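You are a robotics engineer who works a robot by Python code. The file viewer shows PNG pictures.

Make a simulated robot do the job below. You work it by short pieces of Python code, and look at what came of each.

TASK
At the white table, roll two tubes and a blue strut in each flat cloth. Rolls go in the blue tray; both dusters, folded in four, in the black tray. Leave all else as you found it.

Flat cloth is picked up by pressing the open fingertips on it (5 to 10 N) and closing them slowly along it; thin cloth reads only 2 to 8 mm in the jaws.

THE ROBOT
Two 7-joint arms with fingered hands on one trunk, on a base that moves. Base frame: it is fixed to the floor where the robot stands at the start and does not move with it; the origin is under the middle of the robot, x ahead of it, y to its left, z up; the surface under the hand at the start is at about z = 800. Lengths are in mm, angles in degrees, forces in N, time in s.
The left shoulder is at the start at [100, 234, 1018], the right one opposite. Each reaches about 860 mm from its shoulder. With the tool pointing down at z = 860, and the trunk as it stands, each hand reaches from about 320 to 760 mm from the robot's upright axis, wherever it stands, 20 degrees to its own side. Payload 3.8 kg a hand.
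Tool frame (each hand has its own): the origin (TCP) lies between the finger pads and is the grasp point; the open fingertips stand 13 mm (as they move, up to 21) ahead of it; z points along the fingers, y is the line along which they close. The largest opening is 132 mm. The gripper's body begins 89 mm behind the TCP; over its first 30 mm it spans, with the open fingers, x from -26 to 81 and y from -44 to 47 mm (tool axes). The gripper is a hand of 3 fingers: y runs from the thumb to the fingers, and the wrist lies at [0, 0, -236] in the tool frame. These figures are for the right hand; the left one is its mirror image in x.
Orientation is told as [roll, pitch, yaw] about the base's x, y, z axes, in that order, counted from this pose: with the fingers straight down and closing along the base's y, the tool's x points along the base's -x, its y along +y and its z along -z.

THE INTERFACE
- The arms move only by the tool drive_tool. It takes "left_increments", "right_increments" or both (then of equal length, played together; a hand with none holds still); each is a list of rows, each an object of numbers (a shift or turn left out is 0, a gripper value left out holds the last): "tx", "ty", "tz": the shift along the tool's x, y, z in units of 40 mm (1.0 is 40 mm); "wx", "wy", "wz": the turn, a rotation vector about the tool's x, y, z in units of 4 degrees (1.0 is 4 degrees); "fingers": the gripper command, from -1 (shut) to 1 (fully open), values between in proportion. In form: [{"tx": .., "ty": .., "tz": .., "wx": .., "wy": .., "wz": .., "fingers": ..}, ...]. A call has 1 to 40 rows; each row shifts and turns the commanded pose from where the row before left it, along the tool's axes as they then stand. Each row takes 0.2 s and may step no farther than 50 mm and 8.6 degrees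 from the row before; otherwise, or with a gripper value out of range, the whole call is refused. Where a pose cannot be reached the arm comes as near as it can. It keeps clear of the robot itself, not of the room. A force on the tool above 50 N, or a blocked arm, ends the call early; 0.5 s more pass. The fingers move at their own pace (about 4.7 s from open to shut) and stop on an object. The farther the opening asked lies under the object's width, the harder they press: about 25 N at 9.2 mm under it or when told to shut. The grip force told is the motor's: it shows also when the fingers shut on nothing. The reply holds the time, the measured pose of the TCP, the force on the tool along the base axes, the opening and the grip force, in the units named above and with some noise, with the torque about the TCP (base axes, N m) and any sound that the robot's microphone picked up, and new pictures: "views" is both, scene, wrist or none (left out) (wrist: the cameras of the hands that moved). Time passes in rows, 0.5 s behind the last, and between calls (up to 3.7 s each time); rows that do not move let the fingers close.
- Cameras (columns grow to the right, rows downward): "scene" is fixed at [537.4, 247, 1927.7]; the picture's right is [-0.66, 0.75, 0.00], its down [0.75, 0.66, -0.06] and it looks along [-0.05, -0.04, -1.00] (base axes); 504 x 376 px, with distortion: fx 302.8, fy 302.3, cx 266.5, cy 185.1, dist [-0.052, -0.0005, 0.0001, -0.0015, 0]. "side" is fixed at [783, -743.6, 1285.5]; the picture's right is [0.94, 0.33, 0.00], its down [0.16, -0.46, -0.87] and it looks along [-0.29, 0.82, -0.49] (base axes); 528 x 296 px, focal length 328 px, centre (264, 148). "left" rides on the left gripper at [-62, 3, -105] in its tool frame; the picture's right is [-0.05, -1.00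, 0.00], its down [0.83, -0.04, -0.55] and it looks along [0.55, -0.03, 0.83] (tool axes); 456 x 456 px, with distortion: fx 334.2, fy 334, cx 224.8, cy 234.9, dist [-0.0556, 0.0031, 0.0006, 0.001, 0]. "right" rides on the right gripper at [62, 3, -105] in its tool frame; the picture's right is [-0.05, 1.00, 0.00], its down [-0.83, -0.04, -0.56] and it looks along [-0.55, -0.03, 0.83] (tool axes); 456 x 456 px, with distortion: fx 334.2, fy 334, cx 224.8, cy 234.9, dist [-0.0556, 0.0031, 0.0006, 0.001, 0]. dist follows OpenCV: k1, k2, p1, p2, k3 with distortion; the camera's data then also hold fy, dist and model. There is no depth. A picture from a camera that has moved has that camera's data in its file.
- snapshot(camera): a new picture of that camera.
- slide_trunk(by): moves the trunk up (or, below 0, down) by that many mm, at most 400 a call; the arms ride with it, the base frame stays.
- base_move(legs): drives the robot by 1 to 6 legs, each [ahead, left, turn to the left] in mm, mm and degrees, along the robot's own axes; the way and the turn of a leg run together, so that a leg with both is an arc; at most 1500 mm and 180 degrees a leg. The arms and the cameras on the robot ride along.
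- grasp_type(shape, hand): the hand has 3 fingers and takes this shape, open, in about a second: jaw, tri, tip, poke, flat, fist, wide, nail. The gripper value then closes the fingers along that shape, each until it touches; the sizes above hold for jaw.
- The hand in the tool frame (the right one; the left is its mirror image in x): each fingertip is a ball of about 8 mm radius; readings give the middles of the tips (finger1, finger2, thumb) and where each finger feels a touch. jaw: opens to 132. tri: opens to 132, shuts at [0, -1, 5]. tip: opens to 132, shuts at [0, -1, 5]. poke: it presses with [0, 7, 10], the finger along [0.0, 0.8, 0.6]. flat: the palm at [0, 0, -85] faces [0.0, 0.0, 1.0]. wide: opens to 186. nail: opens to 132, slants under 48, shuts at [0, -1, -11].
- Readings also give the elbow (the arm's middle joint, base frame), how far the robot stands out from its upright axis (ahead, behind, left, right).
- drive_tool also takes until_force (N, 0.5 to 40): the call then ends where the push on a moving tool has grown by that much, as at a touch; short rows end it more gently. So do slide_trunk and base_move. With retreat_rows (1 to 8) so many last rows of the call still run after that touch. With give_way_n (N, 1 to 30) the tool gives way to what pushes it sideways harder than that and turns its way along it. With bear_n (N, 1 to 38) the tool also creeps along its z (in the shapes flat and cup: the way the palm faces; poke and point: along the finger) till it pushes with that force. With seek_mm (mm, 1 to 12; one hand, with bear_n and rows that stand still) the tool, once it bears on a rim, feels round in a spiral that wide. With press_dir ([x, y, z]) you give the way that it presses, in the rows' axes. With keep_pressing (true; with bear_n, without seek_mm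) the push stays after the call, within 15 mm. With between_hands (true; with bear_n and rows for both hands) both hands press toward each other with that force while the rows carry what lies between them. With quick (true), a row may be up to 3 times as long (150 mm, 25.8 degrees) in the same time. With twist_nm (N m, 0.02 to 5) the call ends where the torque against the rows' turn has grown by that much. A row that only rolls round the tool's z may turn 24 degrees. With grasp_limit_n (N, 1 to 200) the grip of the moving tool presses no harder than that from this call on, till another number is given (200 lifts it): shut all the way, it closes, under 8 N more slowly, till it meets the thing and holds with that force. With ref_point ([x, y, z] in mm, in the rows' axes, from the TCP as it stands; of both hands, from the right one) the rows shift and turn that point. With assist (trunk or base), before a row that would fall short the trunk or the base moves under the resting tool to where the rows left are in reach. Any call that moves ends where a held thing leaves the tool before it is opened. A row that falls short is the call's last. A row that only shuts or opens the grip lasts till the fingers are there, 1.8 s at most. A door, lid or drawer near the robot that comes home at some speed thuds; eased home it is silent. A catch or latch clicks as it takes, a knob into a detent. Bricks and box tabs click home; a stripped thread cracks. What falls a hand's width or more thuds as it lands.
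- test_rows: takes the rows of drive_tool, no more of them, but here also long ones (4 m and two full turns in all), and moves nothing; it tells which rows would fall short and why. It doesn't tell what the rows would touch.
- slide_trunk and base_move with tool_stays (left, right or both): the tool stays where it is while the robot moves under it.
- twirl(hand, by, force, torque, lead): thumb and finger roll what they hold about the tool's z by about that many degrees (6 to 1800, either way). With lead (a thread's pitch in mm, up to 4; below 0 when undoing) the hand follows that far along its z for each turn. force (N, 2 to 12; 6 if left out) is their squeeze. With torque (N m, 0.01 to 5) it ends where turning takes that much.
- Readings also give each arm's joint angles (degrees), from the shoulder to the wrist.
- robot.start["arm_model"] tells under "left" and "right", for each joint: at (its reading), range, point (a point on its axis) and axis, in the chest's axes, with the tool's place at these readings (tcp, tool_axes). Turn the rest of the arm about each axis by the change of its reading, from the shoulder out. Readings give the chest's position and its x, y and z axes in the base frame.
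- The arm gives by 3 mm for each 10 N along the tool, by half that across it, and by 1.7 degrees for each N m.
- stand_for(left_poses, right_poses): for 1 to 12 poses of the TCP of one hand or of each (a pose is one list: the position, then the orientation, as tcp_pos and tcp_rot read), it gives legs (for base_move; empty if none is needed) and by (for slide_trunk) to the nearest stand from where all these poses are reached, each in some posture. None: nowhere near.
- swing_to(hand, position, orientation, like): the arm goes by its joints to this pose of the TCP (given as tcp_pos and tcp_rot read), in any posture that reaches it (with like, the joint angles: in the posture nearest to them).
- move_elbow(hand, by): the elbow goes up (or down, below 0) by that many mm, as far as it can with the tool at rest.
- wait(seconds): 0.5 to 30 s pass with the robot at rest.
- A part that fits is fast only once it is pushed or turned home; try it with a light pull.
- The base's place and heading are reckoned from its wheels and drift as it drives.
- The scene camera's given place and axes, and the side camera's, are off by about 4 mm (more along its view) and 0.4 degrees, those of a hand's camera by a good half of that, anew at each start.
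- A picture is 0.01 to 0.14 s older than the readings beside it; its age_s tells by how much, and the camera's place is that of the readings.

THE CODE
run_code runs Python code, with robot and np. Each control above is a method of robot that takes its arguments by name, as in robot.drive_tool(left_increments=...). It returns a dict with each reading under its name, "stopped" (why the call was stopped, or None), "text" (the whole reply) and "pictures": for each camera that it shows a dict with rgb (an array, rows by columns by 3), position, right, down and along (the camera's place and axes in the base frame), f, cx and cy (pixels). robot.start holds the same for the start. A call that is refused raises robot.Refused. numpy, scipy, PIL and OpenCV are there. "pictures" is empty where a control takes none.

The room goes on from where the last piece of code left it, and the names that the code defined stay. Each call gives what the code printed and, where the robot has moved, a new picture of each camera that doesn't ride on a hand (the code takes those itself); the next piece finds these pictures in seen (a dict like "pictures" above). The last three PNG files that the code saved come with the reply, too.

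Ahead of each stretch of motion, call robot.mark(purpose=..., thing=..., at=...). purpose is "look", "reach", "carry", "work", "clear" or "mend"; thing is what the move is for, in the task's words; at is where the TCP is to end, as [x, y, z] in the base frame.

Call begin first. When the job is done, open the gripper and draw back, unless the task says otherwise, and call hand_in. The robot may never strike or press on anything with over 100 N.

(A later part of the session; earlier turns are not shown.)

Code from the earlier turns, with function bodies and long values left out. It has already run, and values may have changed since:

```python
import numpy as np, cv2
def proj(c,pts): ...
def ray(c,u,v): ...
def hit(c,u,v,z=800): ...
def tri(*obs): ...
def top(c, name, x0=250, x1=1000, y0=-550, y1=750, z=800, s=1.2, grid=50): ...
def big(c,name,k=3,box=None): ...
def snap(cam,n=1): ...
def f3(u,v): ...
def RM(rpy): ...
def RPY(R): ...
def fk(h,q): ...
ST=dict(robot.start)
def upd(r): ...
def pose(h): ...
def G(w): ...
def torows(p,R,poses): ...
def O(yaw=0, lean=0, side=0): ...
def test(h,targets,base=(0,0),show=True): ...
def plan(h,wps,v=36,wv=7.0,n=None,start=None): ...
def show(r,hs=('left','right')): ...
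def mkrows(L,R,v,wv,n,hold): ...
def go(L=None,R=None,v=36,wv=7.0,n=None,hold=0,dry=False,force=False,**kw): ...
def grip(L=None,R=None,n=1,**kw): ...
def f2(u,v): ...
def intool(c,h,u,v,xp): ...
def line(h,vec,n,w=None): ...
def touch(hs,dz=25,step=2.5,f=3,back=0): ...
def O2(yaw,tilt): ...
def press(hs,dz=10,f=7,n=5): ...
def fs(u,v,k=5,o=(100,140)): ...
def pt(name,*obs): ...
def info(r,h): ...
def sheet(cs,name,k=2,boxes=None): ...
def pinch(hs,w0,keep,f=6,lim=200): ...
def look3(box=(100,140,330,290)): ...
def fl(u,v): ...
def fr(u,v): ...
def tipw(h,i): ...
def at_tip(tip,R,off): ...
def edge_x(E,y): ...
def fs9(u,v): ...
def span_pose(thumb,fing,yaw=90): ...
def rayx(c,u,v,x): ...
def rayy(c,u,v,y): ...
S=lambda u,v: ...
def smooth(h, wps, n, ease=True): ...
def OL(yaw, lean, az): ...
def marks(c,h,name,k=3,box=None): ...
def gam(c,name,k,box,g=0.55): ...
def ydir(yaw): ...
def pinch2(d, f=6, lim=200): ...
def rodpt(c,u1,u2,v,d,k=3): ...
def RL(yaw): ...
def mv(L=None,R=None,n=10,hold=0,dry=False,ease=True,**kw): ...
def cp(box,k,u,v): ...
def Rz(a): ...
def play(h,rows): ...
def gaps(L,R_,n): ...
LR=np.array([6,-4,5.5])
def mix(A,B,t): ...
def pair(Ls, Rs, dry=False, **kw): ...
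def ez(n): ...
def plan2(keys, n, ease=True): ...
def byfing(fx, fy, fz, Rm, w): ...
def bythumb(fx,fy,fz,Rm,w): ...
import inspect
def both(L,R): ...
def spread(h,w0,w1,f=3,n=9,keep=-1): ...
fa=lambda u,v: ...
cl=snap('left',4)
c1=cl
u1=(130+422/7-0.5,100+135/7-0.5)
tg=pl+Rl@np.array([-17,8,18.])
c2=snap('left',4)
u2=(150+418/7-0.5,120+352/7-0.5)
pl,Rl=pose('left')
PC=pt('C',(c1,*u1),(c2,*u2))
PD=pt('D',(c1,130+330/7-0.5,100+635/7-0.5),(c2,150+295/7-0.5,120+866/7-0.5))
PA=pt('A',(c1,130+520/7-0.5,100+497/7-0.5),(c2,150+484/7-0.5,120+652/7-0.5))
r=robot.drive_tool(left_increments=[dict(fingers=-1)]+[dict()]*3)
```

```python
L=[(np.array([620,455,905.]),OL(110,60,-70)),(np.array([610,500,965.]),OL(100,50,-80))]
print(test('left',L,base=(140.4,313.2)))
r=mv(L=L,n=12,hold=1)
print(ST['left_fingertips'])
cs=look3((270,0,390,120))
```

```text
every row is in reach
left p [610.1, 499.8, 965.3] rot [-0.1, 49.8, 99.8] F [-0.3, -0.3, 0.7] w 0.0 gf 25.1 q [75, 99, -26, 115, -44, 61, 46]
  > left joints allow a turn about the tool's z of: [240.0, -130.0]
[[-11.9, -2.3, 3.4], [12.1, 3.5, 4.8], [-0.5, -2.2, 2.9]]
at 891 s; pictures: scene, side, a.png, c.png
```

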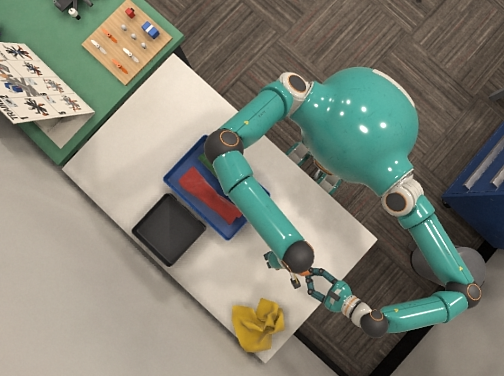

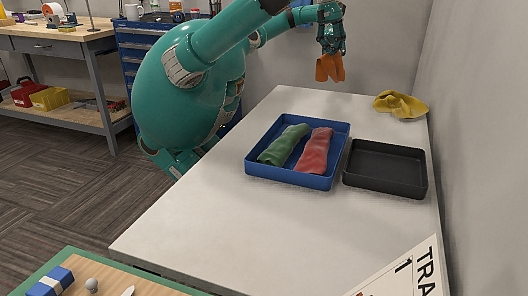

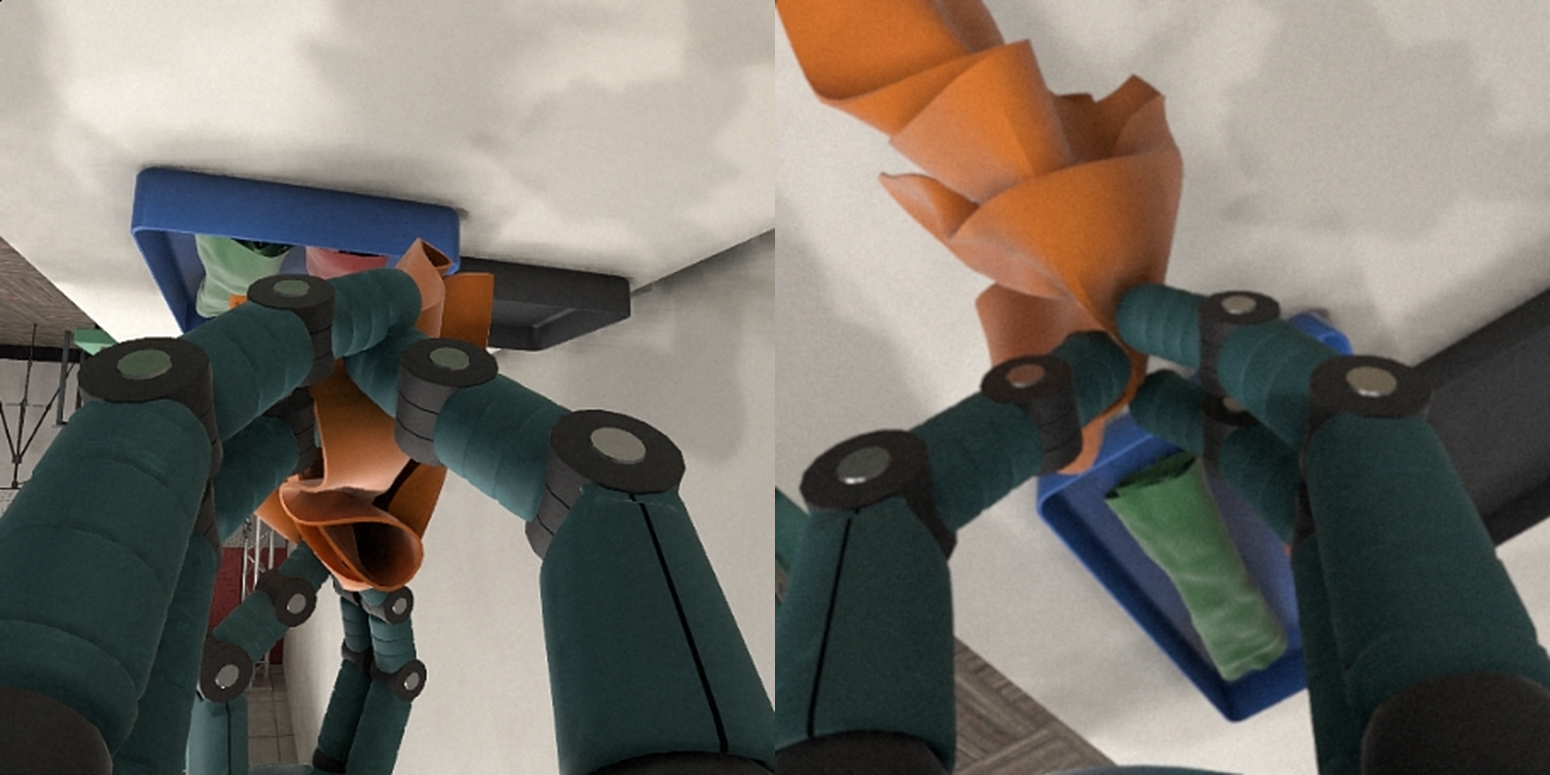

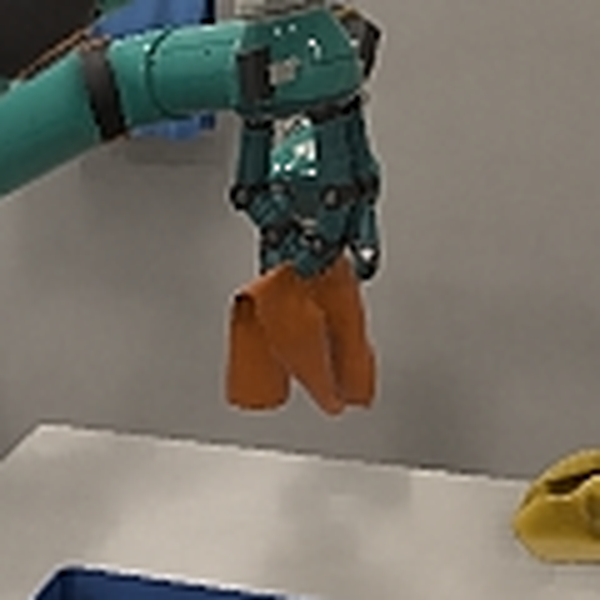

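```python
pr,Rr=pose('right')
L=[(np.array([620,515,1085.]),OL(95,55,-80))]
R=[(np.array([622,383,1020.]),Rr)]
print(both(L,R))
r=mv(L=L,R=R,n=8)
robot.mark(purpose="mend", thing="orange duster", at=[680,400,1150])
pr,Rr=pose('right')
r=mv(R=[(pr,Rr,34)],n=3,hold=3)
L=[(np.array([630,500,1130.]),OL(95,55,-75)),(np.array([680,410,1160.]),OL(95,52,-60))]
R=[(np.array([610,280,1030.]),O(-70,12),34),(np.array([570,150,1000.]),O(30,6),34)]
print(both(L,R))
r=mv(L=L,R=R,n=20,hold=3)
print(ST['left_fingertips'])
cs=look3((270,0,420,140))
```

```text
['every row is in reach', 'left fingertips at the last pose, as now bent (base frame): [[623.0, 519.0, 1073.0], [618.0, 504.0, 1092.0], [623.0, 513.0, 1083.0]]']
left p [619.4, 514.2, 1083.5] rot [-6.6, 54.4, 91.6] F [-0.6, -3.9, -2.4] w 0.0 gf 25.5 q [90, 94, -22, 102, -40, 76, 49]
right p [622.4, 384.1, 1021.1] rot [11.0, 5.7, -115.5] F [0.2, 3.7, 2.5] w 1.1 gf 25.3 q [155, 36, -84, 85, 112, -92, 108]
  > left joints allow a turn about the tool's z of: [240.0, -130.0]
  > right joints allow a turn about the tool's z of: [70.0, -280.0]
right p [622.6, 384.0, 1021.1] rot [11.0, 5.7, -115.5] F [0.4, 0.1, -0.2] w 34.2 gf 0.0 q [155, 36, -84, 85, 112, -92, 108]
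  > right joints allow a turn about the tool's z of: [70.0, -280.0]
['every row is in reach', 'left fingertips at the last pose, as now bent (base frame): [[683.0, 416.0, 1150.0], [678.0, 397.0, 1164.0], [682.0, 408.0, 1159.0]]']
left p [679.6, 410.2, 1160.0] rot [-28.4, 45.6, 82.7] F [-0.2, -0.2, 0.7] w 0.0 gf 25.2 q [122, 73, -36, 99, -71, 79, 69]
right p [569.4, 149.0, 999.4] rot [-3.0, -4.9, 30.1] F [0.4, -0.2, -1.0] w 34.2 gf 0.1 q [135, 75, -63, 117, 115, -105, -42]
  > left joints allow a turn about the tool's z of: [240.0, -110.0]
  > right joints allow a turn about the tool's z of: [220.0, -130.0]
[[-12.3, -0.9, 3.7], [11.3, 3.6, 5.7], [-0.3, -0.9, 2.4]]
at 901 s; pictures: scene, side, a.png, c.png
```

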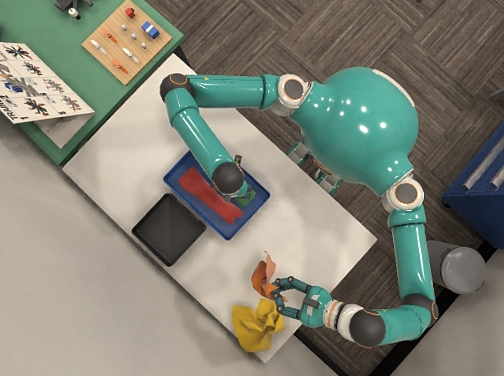

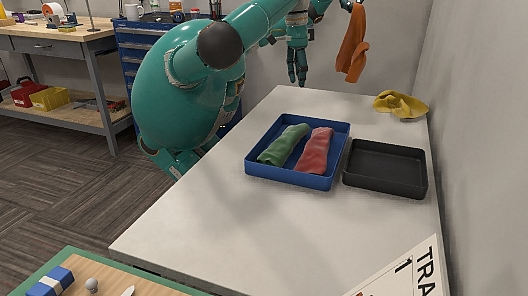

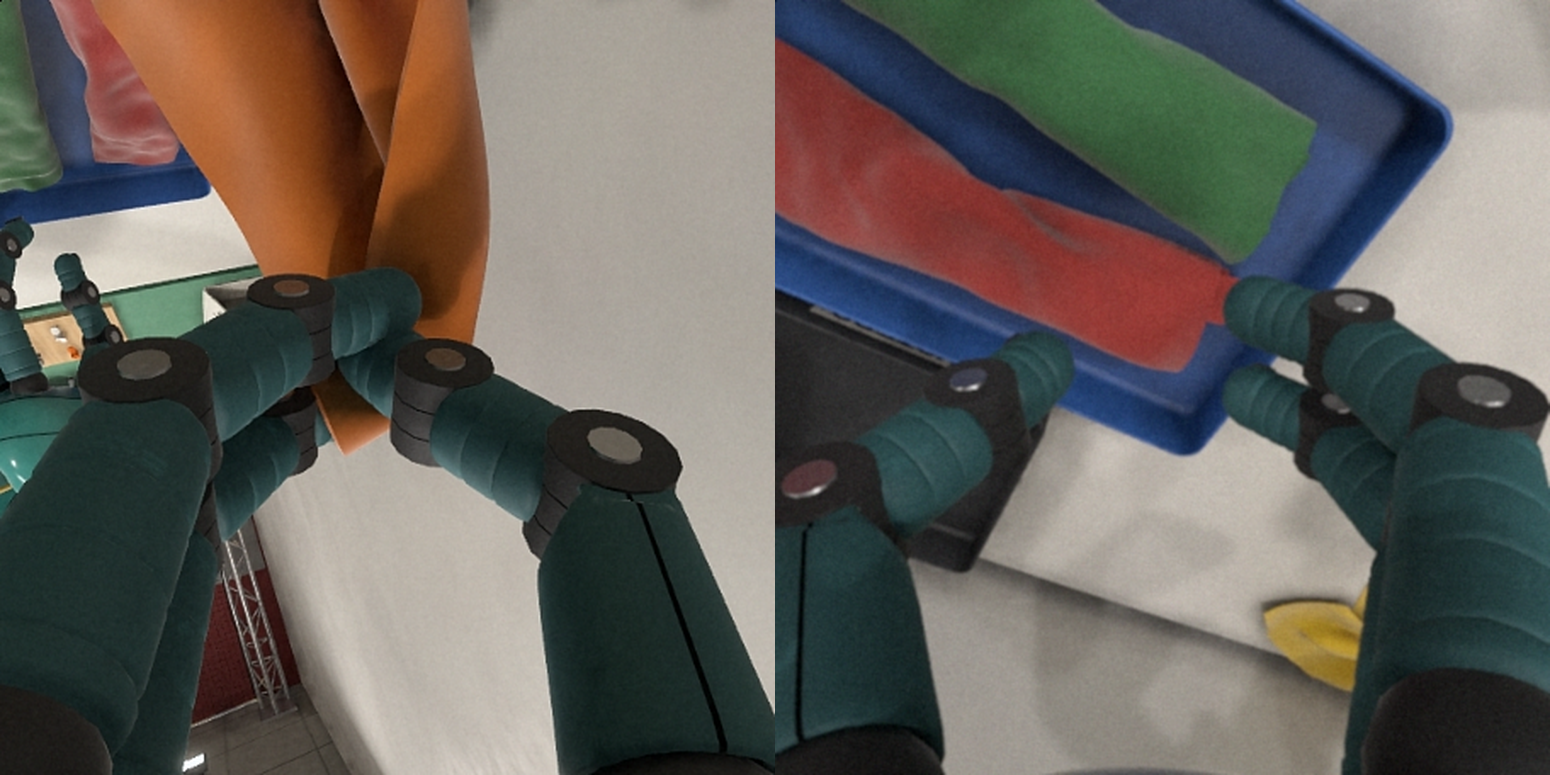

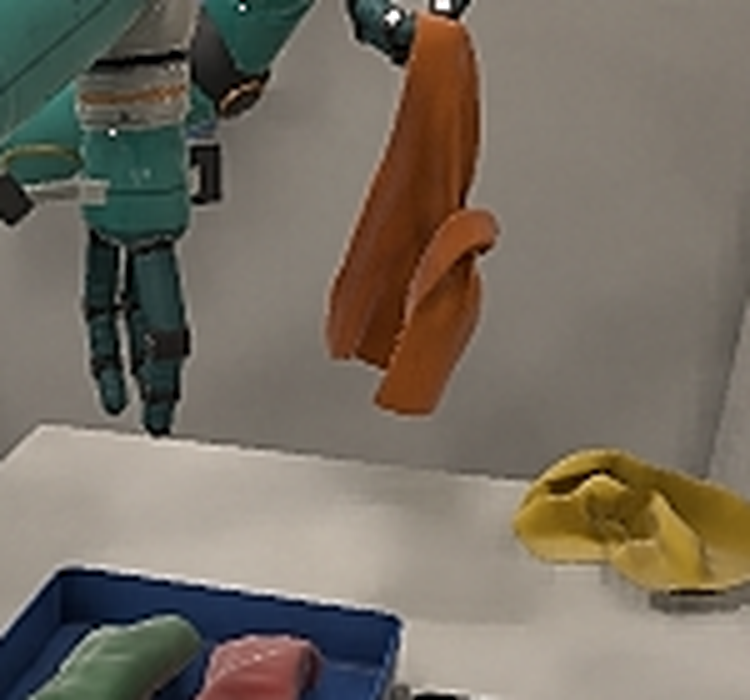

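```python
sd=snap('side',8); c=snap('scene',8)
gam(sd,'a.png',12,(320,0,385,95),0.7)
gam(c,'b.png',14,(240,240,310,310),0.7)
print(rayy(sd,*cp((270,0,420,140),5,405,412),370), rayy(sd,*cp((270,0,420,140),5,480,215),370))
```

```text
[700.76901036 370.         937.04593522] [ 730.60348616  370.         1068.58632658]
at 901 s; pictures: a.png, b.png
```

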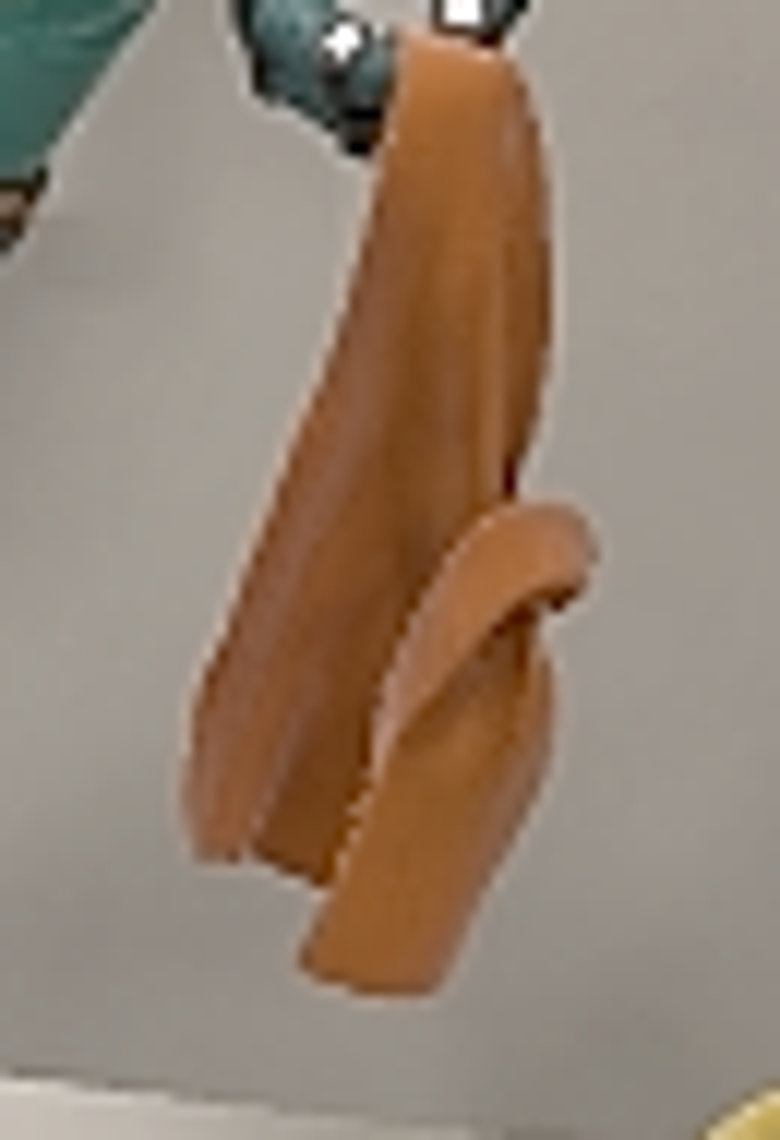

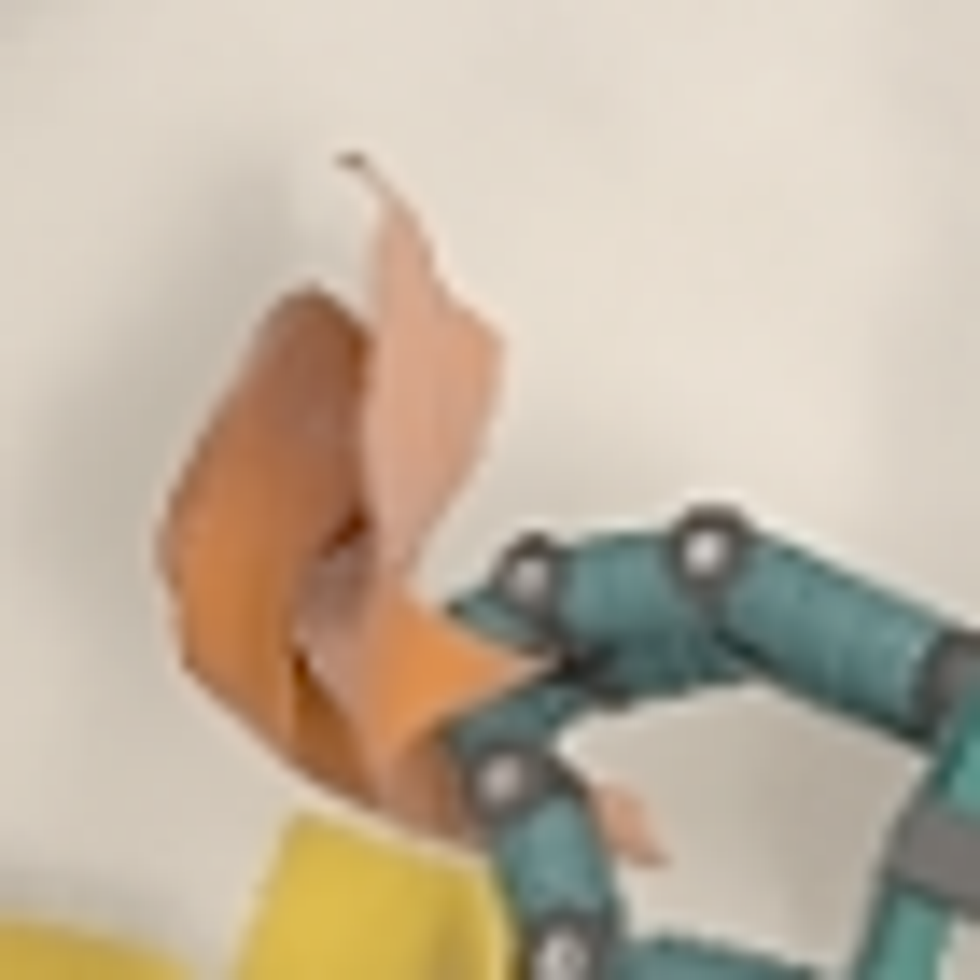

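```python
A=(320,0,385,95); Bx=(240,240,310,310)
for uv in [(200,860),(240,858),(185,800)]:
    pt('D',(sd,*cp(A,12,*uv)),(c,*cp(Bx,14,345,160)))
pt('D2',(sd,*cp(A,12,190,790)),(c,*cp(Bx,14,500,345)))
pt('B',(sd,*cp(A,12,305,970)),(c,*cp(Bx,14,315,290)))
print(ST['right_joint angles'])
R=[(np.array([620,180,1000.]),O(70,4,30),30),(np.array([655,245,985.]),O(90,0,66),30)]
print(test('right',R+[(np.array([655,330,965.]),O(90,0,66))],base=(140.4,313.2)) if False else test('right',[(q[0],q[1]) for q in R]+[(np.array([655,330,965.]),O(90,0,66))],base=(140.4,313.2)))
```

```text
D [652.9 339.2 977.9] [0.2 0.2]
D [658.2 340.  978.3] [5.1 5.1]
D [649.1 337.3 994.7] [2. 2.]
D2 [650.9 389.3 985.1] [9.3 9.3]
B [683.3 356.8 944.9] [0.6 0.6]
[135.0, 75.4, -62.9, 117.1, 115.3, -104.6, -42.5]
every row is in reach
at 901 s; pictures: scene, side
```

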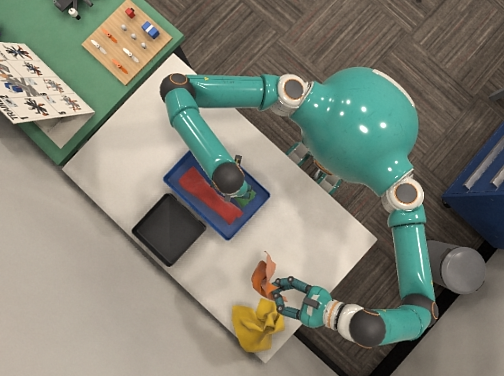

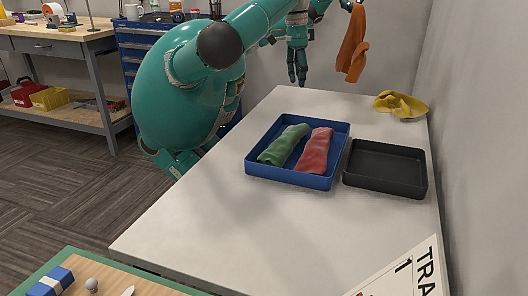

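```python
robot.mark(purpose="reach", thing="orange duster", at=[647,362,1000])
R=[(np.array([610,200,1015.]),O(70,3,30),30),(np.array([647,280,1028.]),O(90,0,66),30)]
r=mv(R=R,n=14,hold=1)
cs=look3((270,0,420,140))
c1=snap('right',4)
```

```text
right p [647.3, 280.3, 1027.8] rot [-0.5, -66.1, 90.5] F [0.3, 0.6, 0.9] w 30.4 gf 0.1 q [97, 73, -39, 106, 132, -56, -128]
  > right joints allow a turn about the tool's z of: [320.0, -60.0]
at 905 s; pictures: scene, side, a.png, c.png
```

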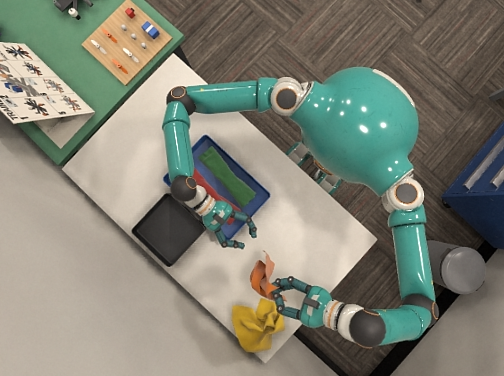

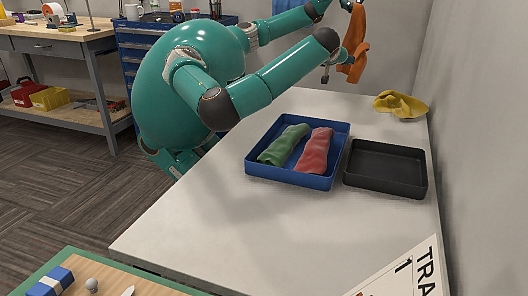

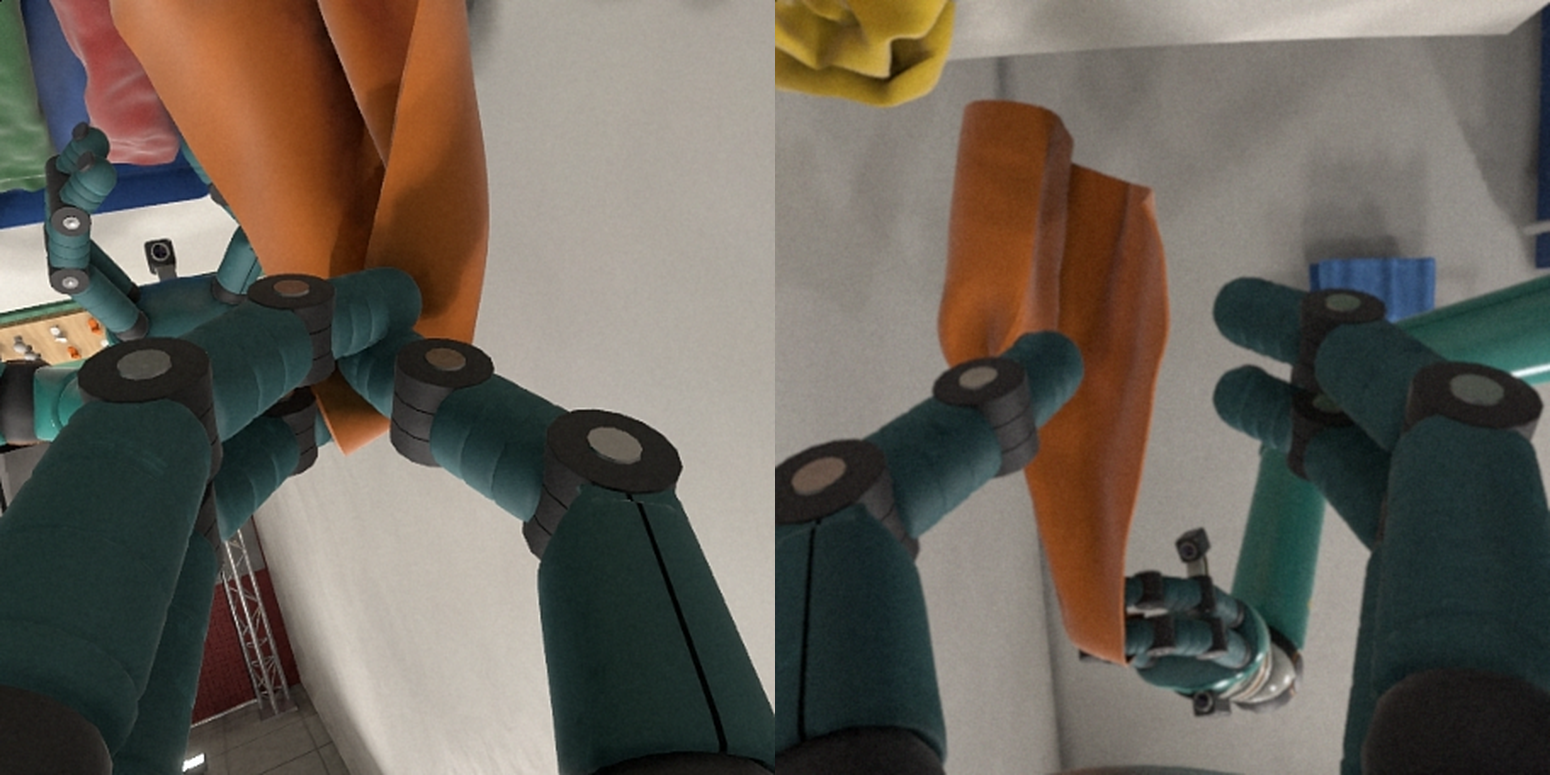

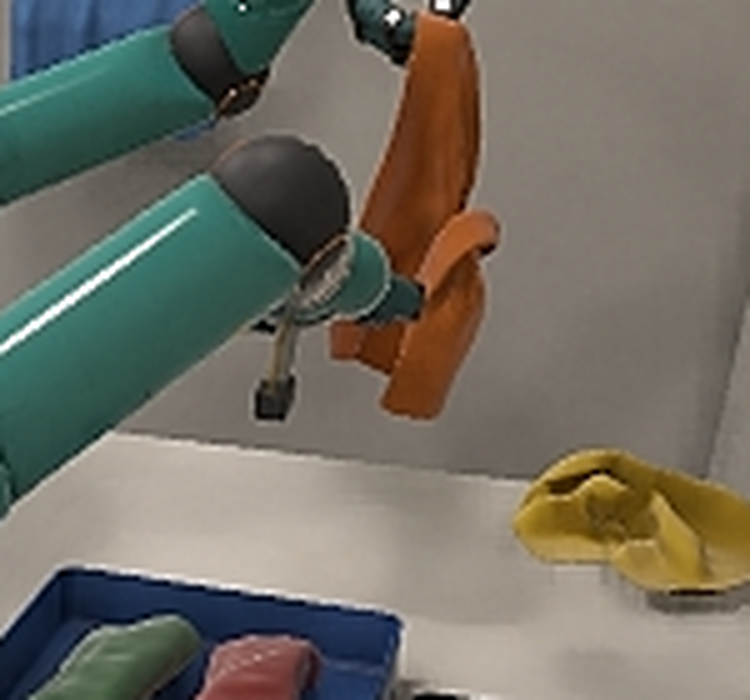

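```python
gam(c1,'a.png',7,(130,70,260,260),0.6)
c=snap('scene',8); gam(c,'b.png',14,(240,235,300,300),0.7)
pr,Rr=pose('right')
for uv in [(1143,203),(1152,190),(1168,300)]:
    print(uv,[np.round(rayy(c1,*fr(*uv),y),0) for y in (335,350,370,390)])
```

```text
(1143, 203) [array([651., 335., 983.]), array([651., 350., 980.]), array([652., 370., 977.]), array([653., 390., 973.])]
(1152, 190) [array([648., 335., 979.]), array([648., 350., 976.]), array([649., 370., 972.]), array([649., 390., 968.])]
(1168, 300) [array([ 645.,  335., 1012.]), array([ 645.,  350., 1012.]), array([ 645.,  370., 1011.]), array([ 645.,  390., 1011.])]
at 905 s; pictures: a.png, b.png
```

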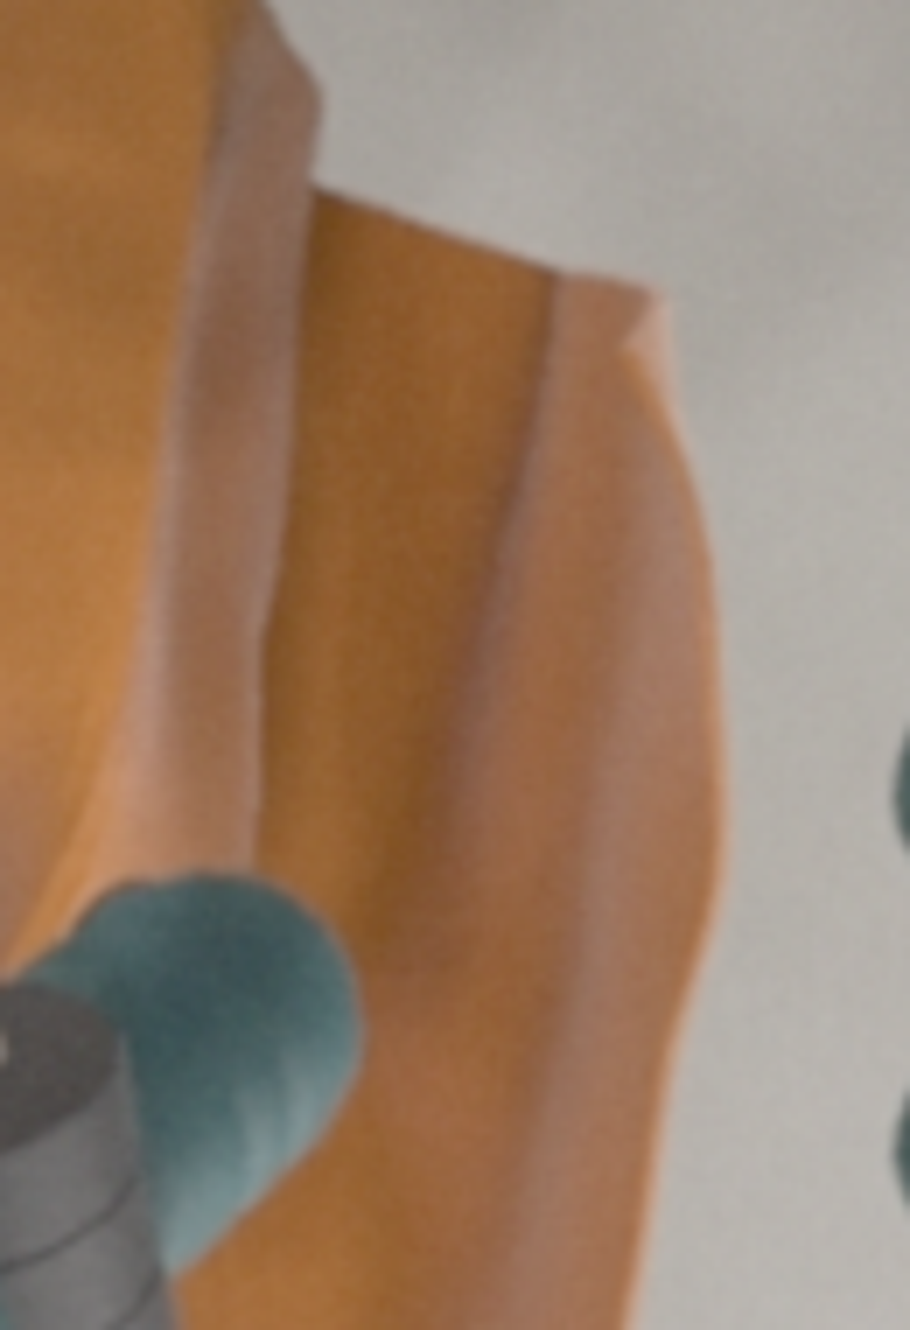

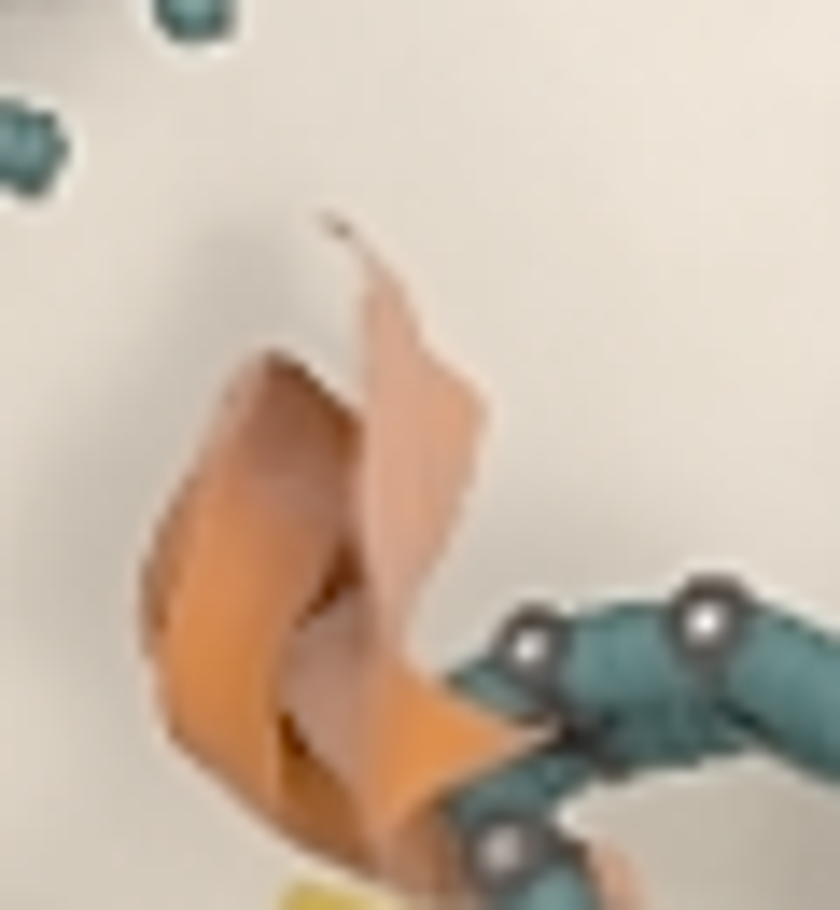

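```python
Bx=(240,235,300,300)
t=tipw('right',2); s=hit(c,*cp(Bx,14,32,152),t[2]-3); print(t,s,t-s)
d=hit(c,*cp(Bx,14,325,215),978); print(d, d+(t-s))
yD=(d+(t-s))[1]
tg=np.array([645.5,yD+23,1002.]); print(tg)
r=mv(R=[(tg-Rr[:,2]*45,Rr,26),(tg,Rr,25)],n=9,hold=1)
cs=look3((270,0,420,140))
```

```text
[ 671.50553424  283.96583912 1025.50353842] [ 679.14347326  274.30563226 1022.50353842] [-7.63793902  9.66020686  3.        ]
[653.54366234 333.72817619 978.        ] [645.90572331 343.38838305 981.        ]
[ 645.5         366.38838305 1002.        ]
right p [645.1, 366.6, 1002.3] rot [-0.3, -66.1, 90.4] F [0.2, 0.5, 0.6] w 23.3 gf 0.1 q [103, 62, -48, 107, 120, -47, -119]
  > right joints allow a turn about the tool's z of: [320.0, -60.0]
at 907 s; pictures: scene, side, a.png, c.png
```

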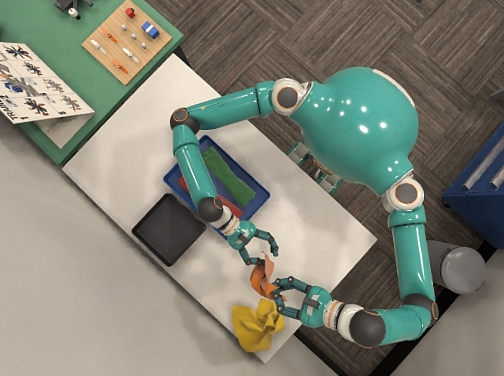

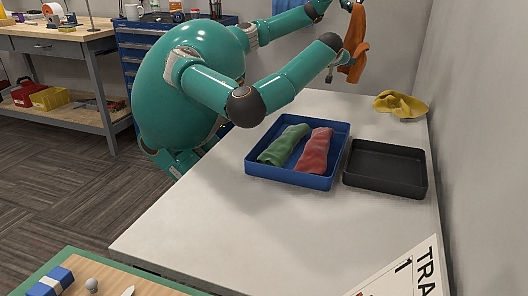

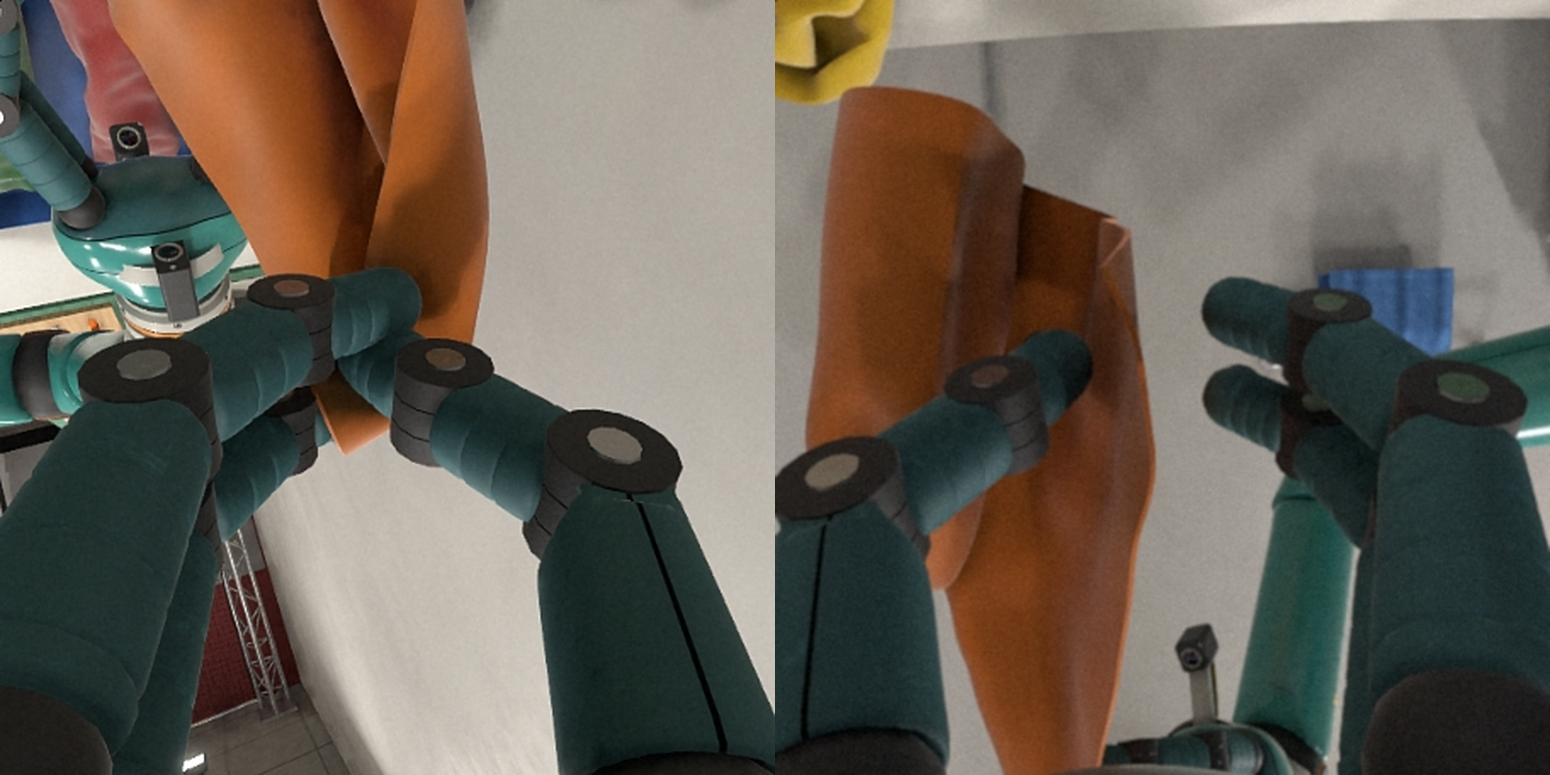

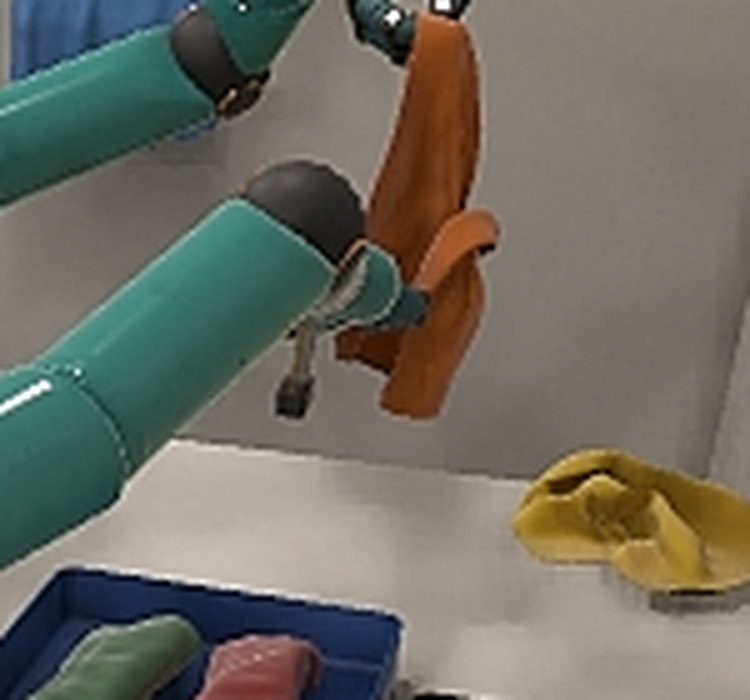

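```python
pr,Rr=pose('right')
PD=pt('D',(c1,130+625/7-0.5,70+350/7-0.5),(cs[1],*fr(1102,267))); print(np.round(Rr.T@(PD-pr),1))
PE=pt('bottom edge kink',(c1,130+660/7-0.5,70+290/7-0.5),(cs[1],*fr(1128,230))); print(np.round(Rr.T@(PE-pr),1))
```

```text
D [650.7 332.6 982.1] [1.6 1.6]
[ 32.3  -5.4 -23. ]
bottom edge kink [648.2 356.3 973.7] [1.3 1.3]
[30.3 -3.   2.2]
at 907 s; pictures: none, as the robot has not moved
```

```python
r=robot.drive_tool(right_increments=[dict(ty=-0.05,tx=0.08,fingers=-1)]+[dict()]*6); upd(r); show(r,['right'])
print(ST['right_fingertips'])
cs=look3((270,0,420,140))
print(pose('left')[0], pose('right')[0], np.linalg.norm(pose('left')[0]+LR-pose('right')[0]))
```

```text
right p [646.9, 364.4, 999.7] rot [-0.4, -66.1, 90.4] F [0.2, 1.0, 1.9] w 0.0 gf 24.9 q [102, 62, -47, 107, 120, -47, -119]
  > right joints allow a turn about the tool's z of: [320.0, -60.0]
[[11.3, 3.4, 5.7], [-12.0, 5.0, 5.7], [0.0, -4.7, 4.8]]
[ 679.6  410.4 1159.6] [646.9 364.4 999.7] 174.98242768918243
at 909 s; pictures: scene, side, a.png, c.png
```

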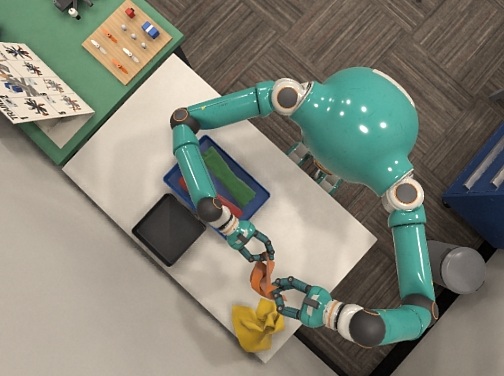

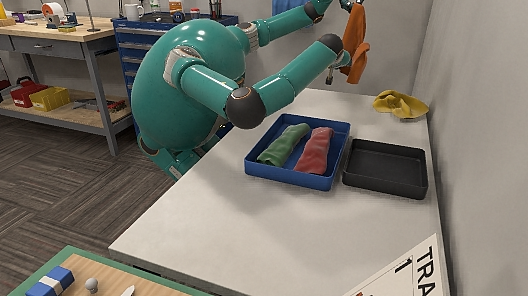

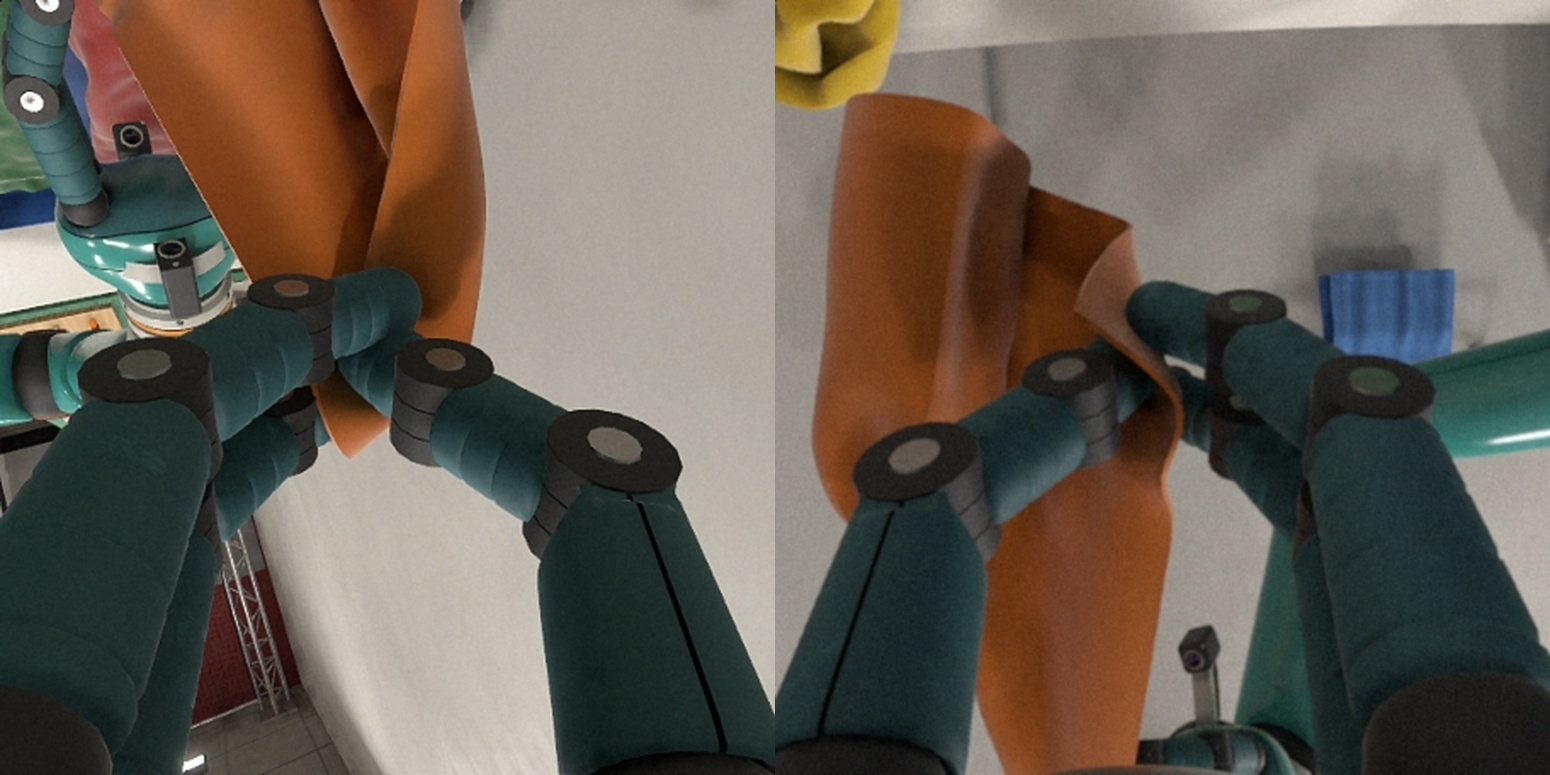

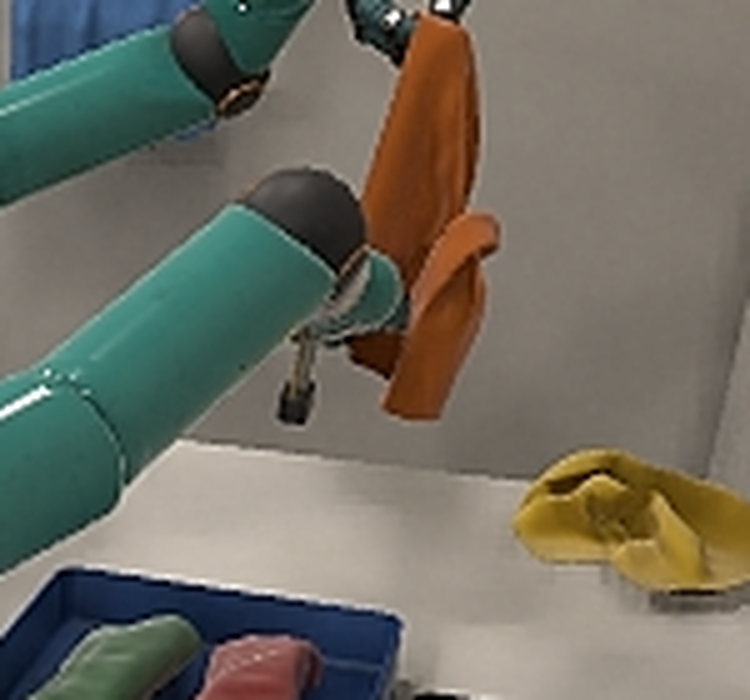

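```python
robot.mark(purpose="work", thing="orange duster", at=[620,345,1070])
pl,Rl=pose('left'); pr,Rr=pose('right'); pr0=pr-LR
m0=(pl+pr0)/2; v0=pl-pr0; g0=np.linalg.norm(v0); v0/=g0
m1=np.array([620,428,1068.]); v1=np.array([0,1.,0])
RL1=O(90,18,-28); RR1=O(90,18,10)
n=18; Ls=[];Rs=[]
om=np.arccos(v0@v1)
for i in range(n):
    t=(1-np.cos(np.pi*(i+1)/n))/2
    v=(np.sin((1-t)*om)*v0+np.sin(t*om)*v1)/np.sin(om)
    g=g0-min(1,t*8)*10
    m=m0+(m1-m0)*t
    Ls.append((m+v*g/2,mix(Rl,RL1,t),None)); Rs.append((m-v*g/2+LR,mix(Rr,RR1,t),None))
print(pair(Ls,Rs,dry=True))
r=pair(Ls+[Ls[-1]]*3,Rs+[Rs[-1]]*3)
print(ST['left_fingertips'],ST['right_fingertips'])
cs=look3((270,0,420,140))
```

```text
[(np.float64(13.4), np.float64(1.7)), (np.float64(7.4), np.float64(5.1))] every row is in reach
None
left p [620.1, 509.7, 1068.4] rot [-18.2, 28.5, 89.8] F [-0.4, 0.0, 0.6] w 0.0 gf 24.2 q [112, 89, -34, 111, -64, 89, 64]
right p [626.9, 341.5, 1073.3] rot [-17.9, -10.1, 90.0] F [0.5, 0.3, -0.8] w 0.0 gf 25.5 q [148, 48, -68, 94, 104, -96, -95]
  > left joints allow a turn about the tool's z of: [240.0, -110.0]
  > right joints allow a turn about the tool's z of: [270.0, -80.0]
[[-11.8, -2.2, 4.1], [11.3, 3.6, 5.7], [-0.3, -0.9, 2.4]] [[12.4, 3.1, 4.7], [-12.7, 3.8, 6.8], [-0.4, -3.7, 5.4]]
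at 915 s; pictures: scene, side, a.png, c.png
```

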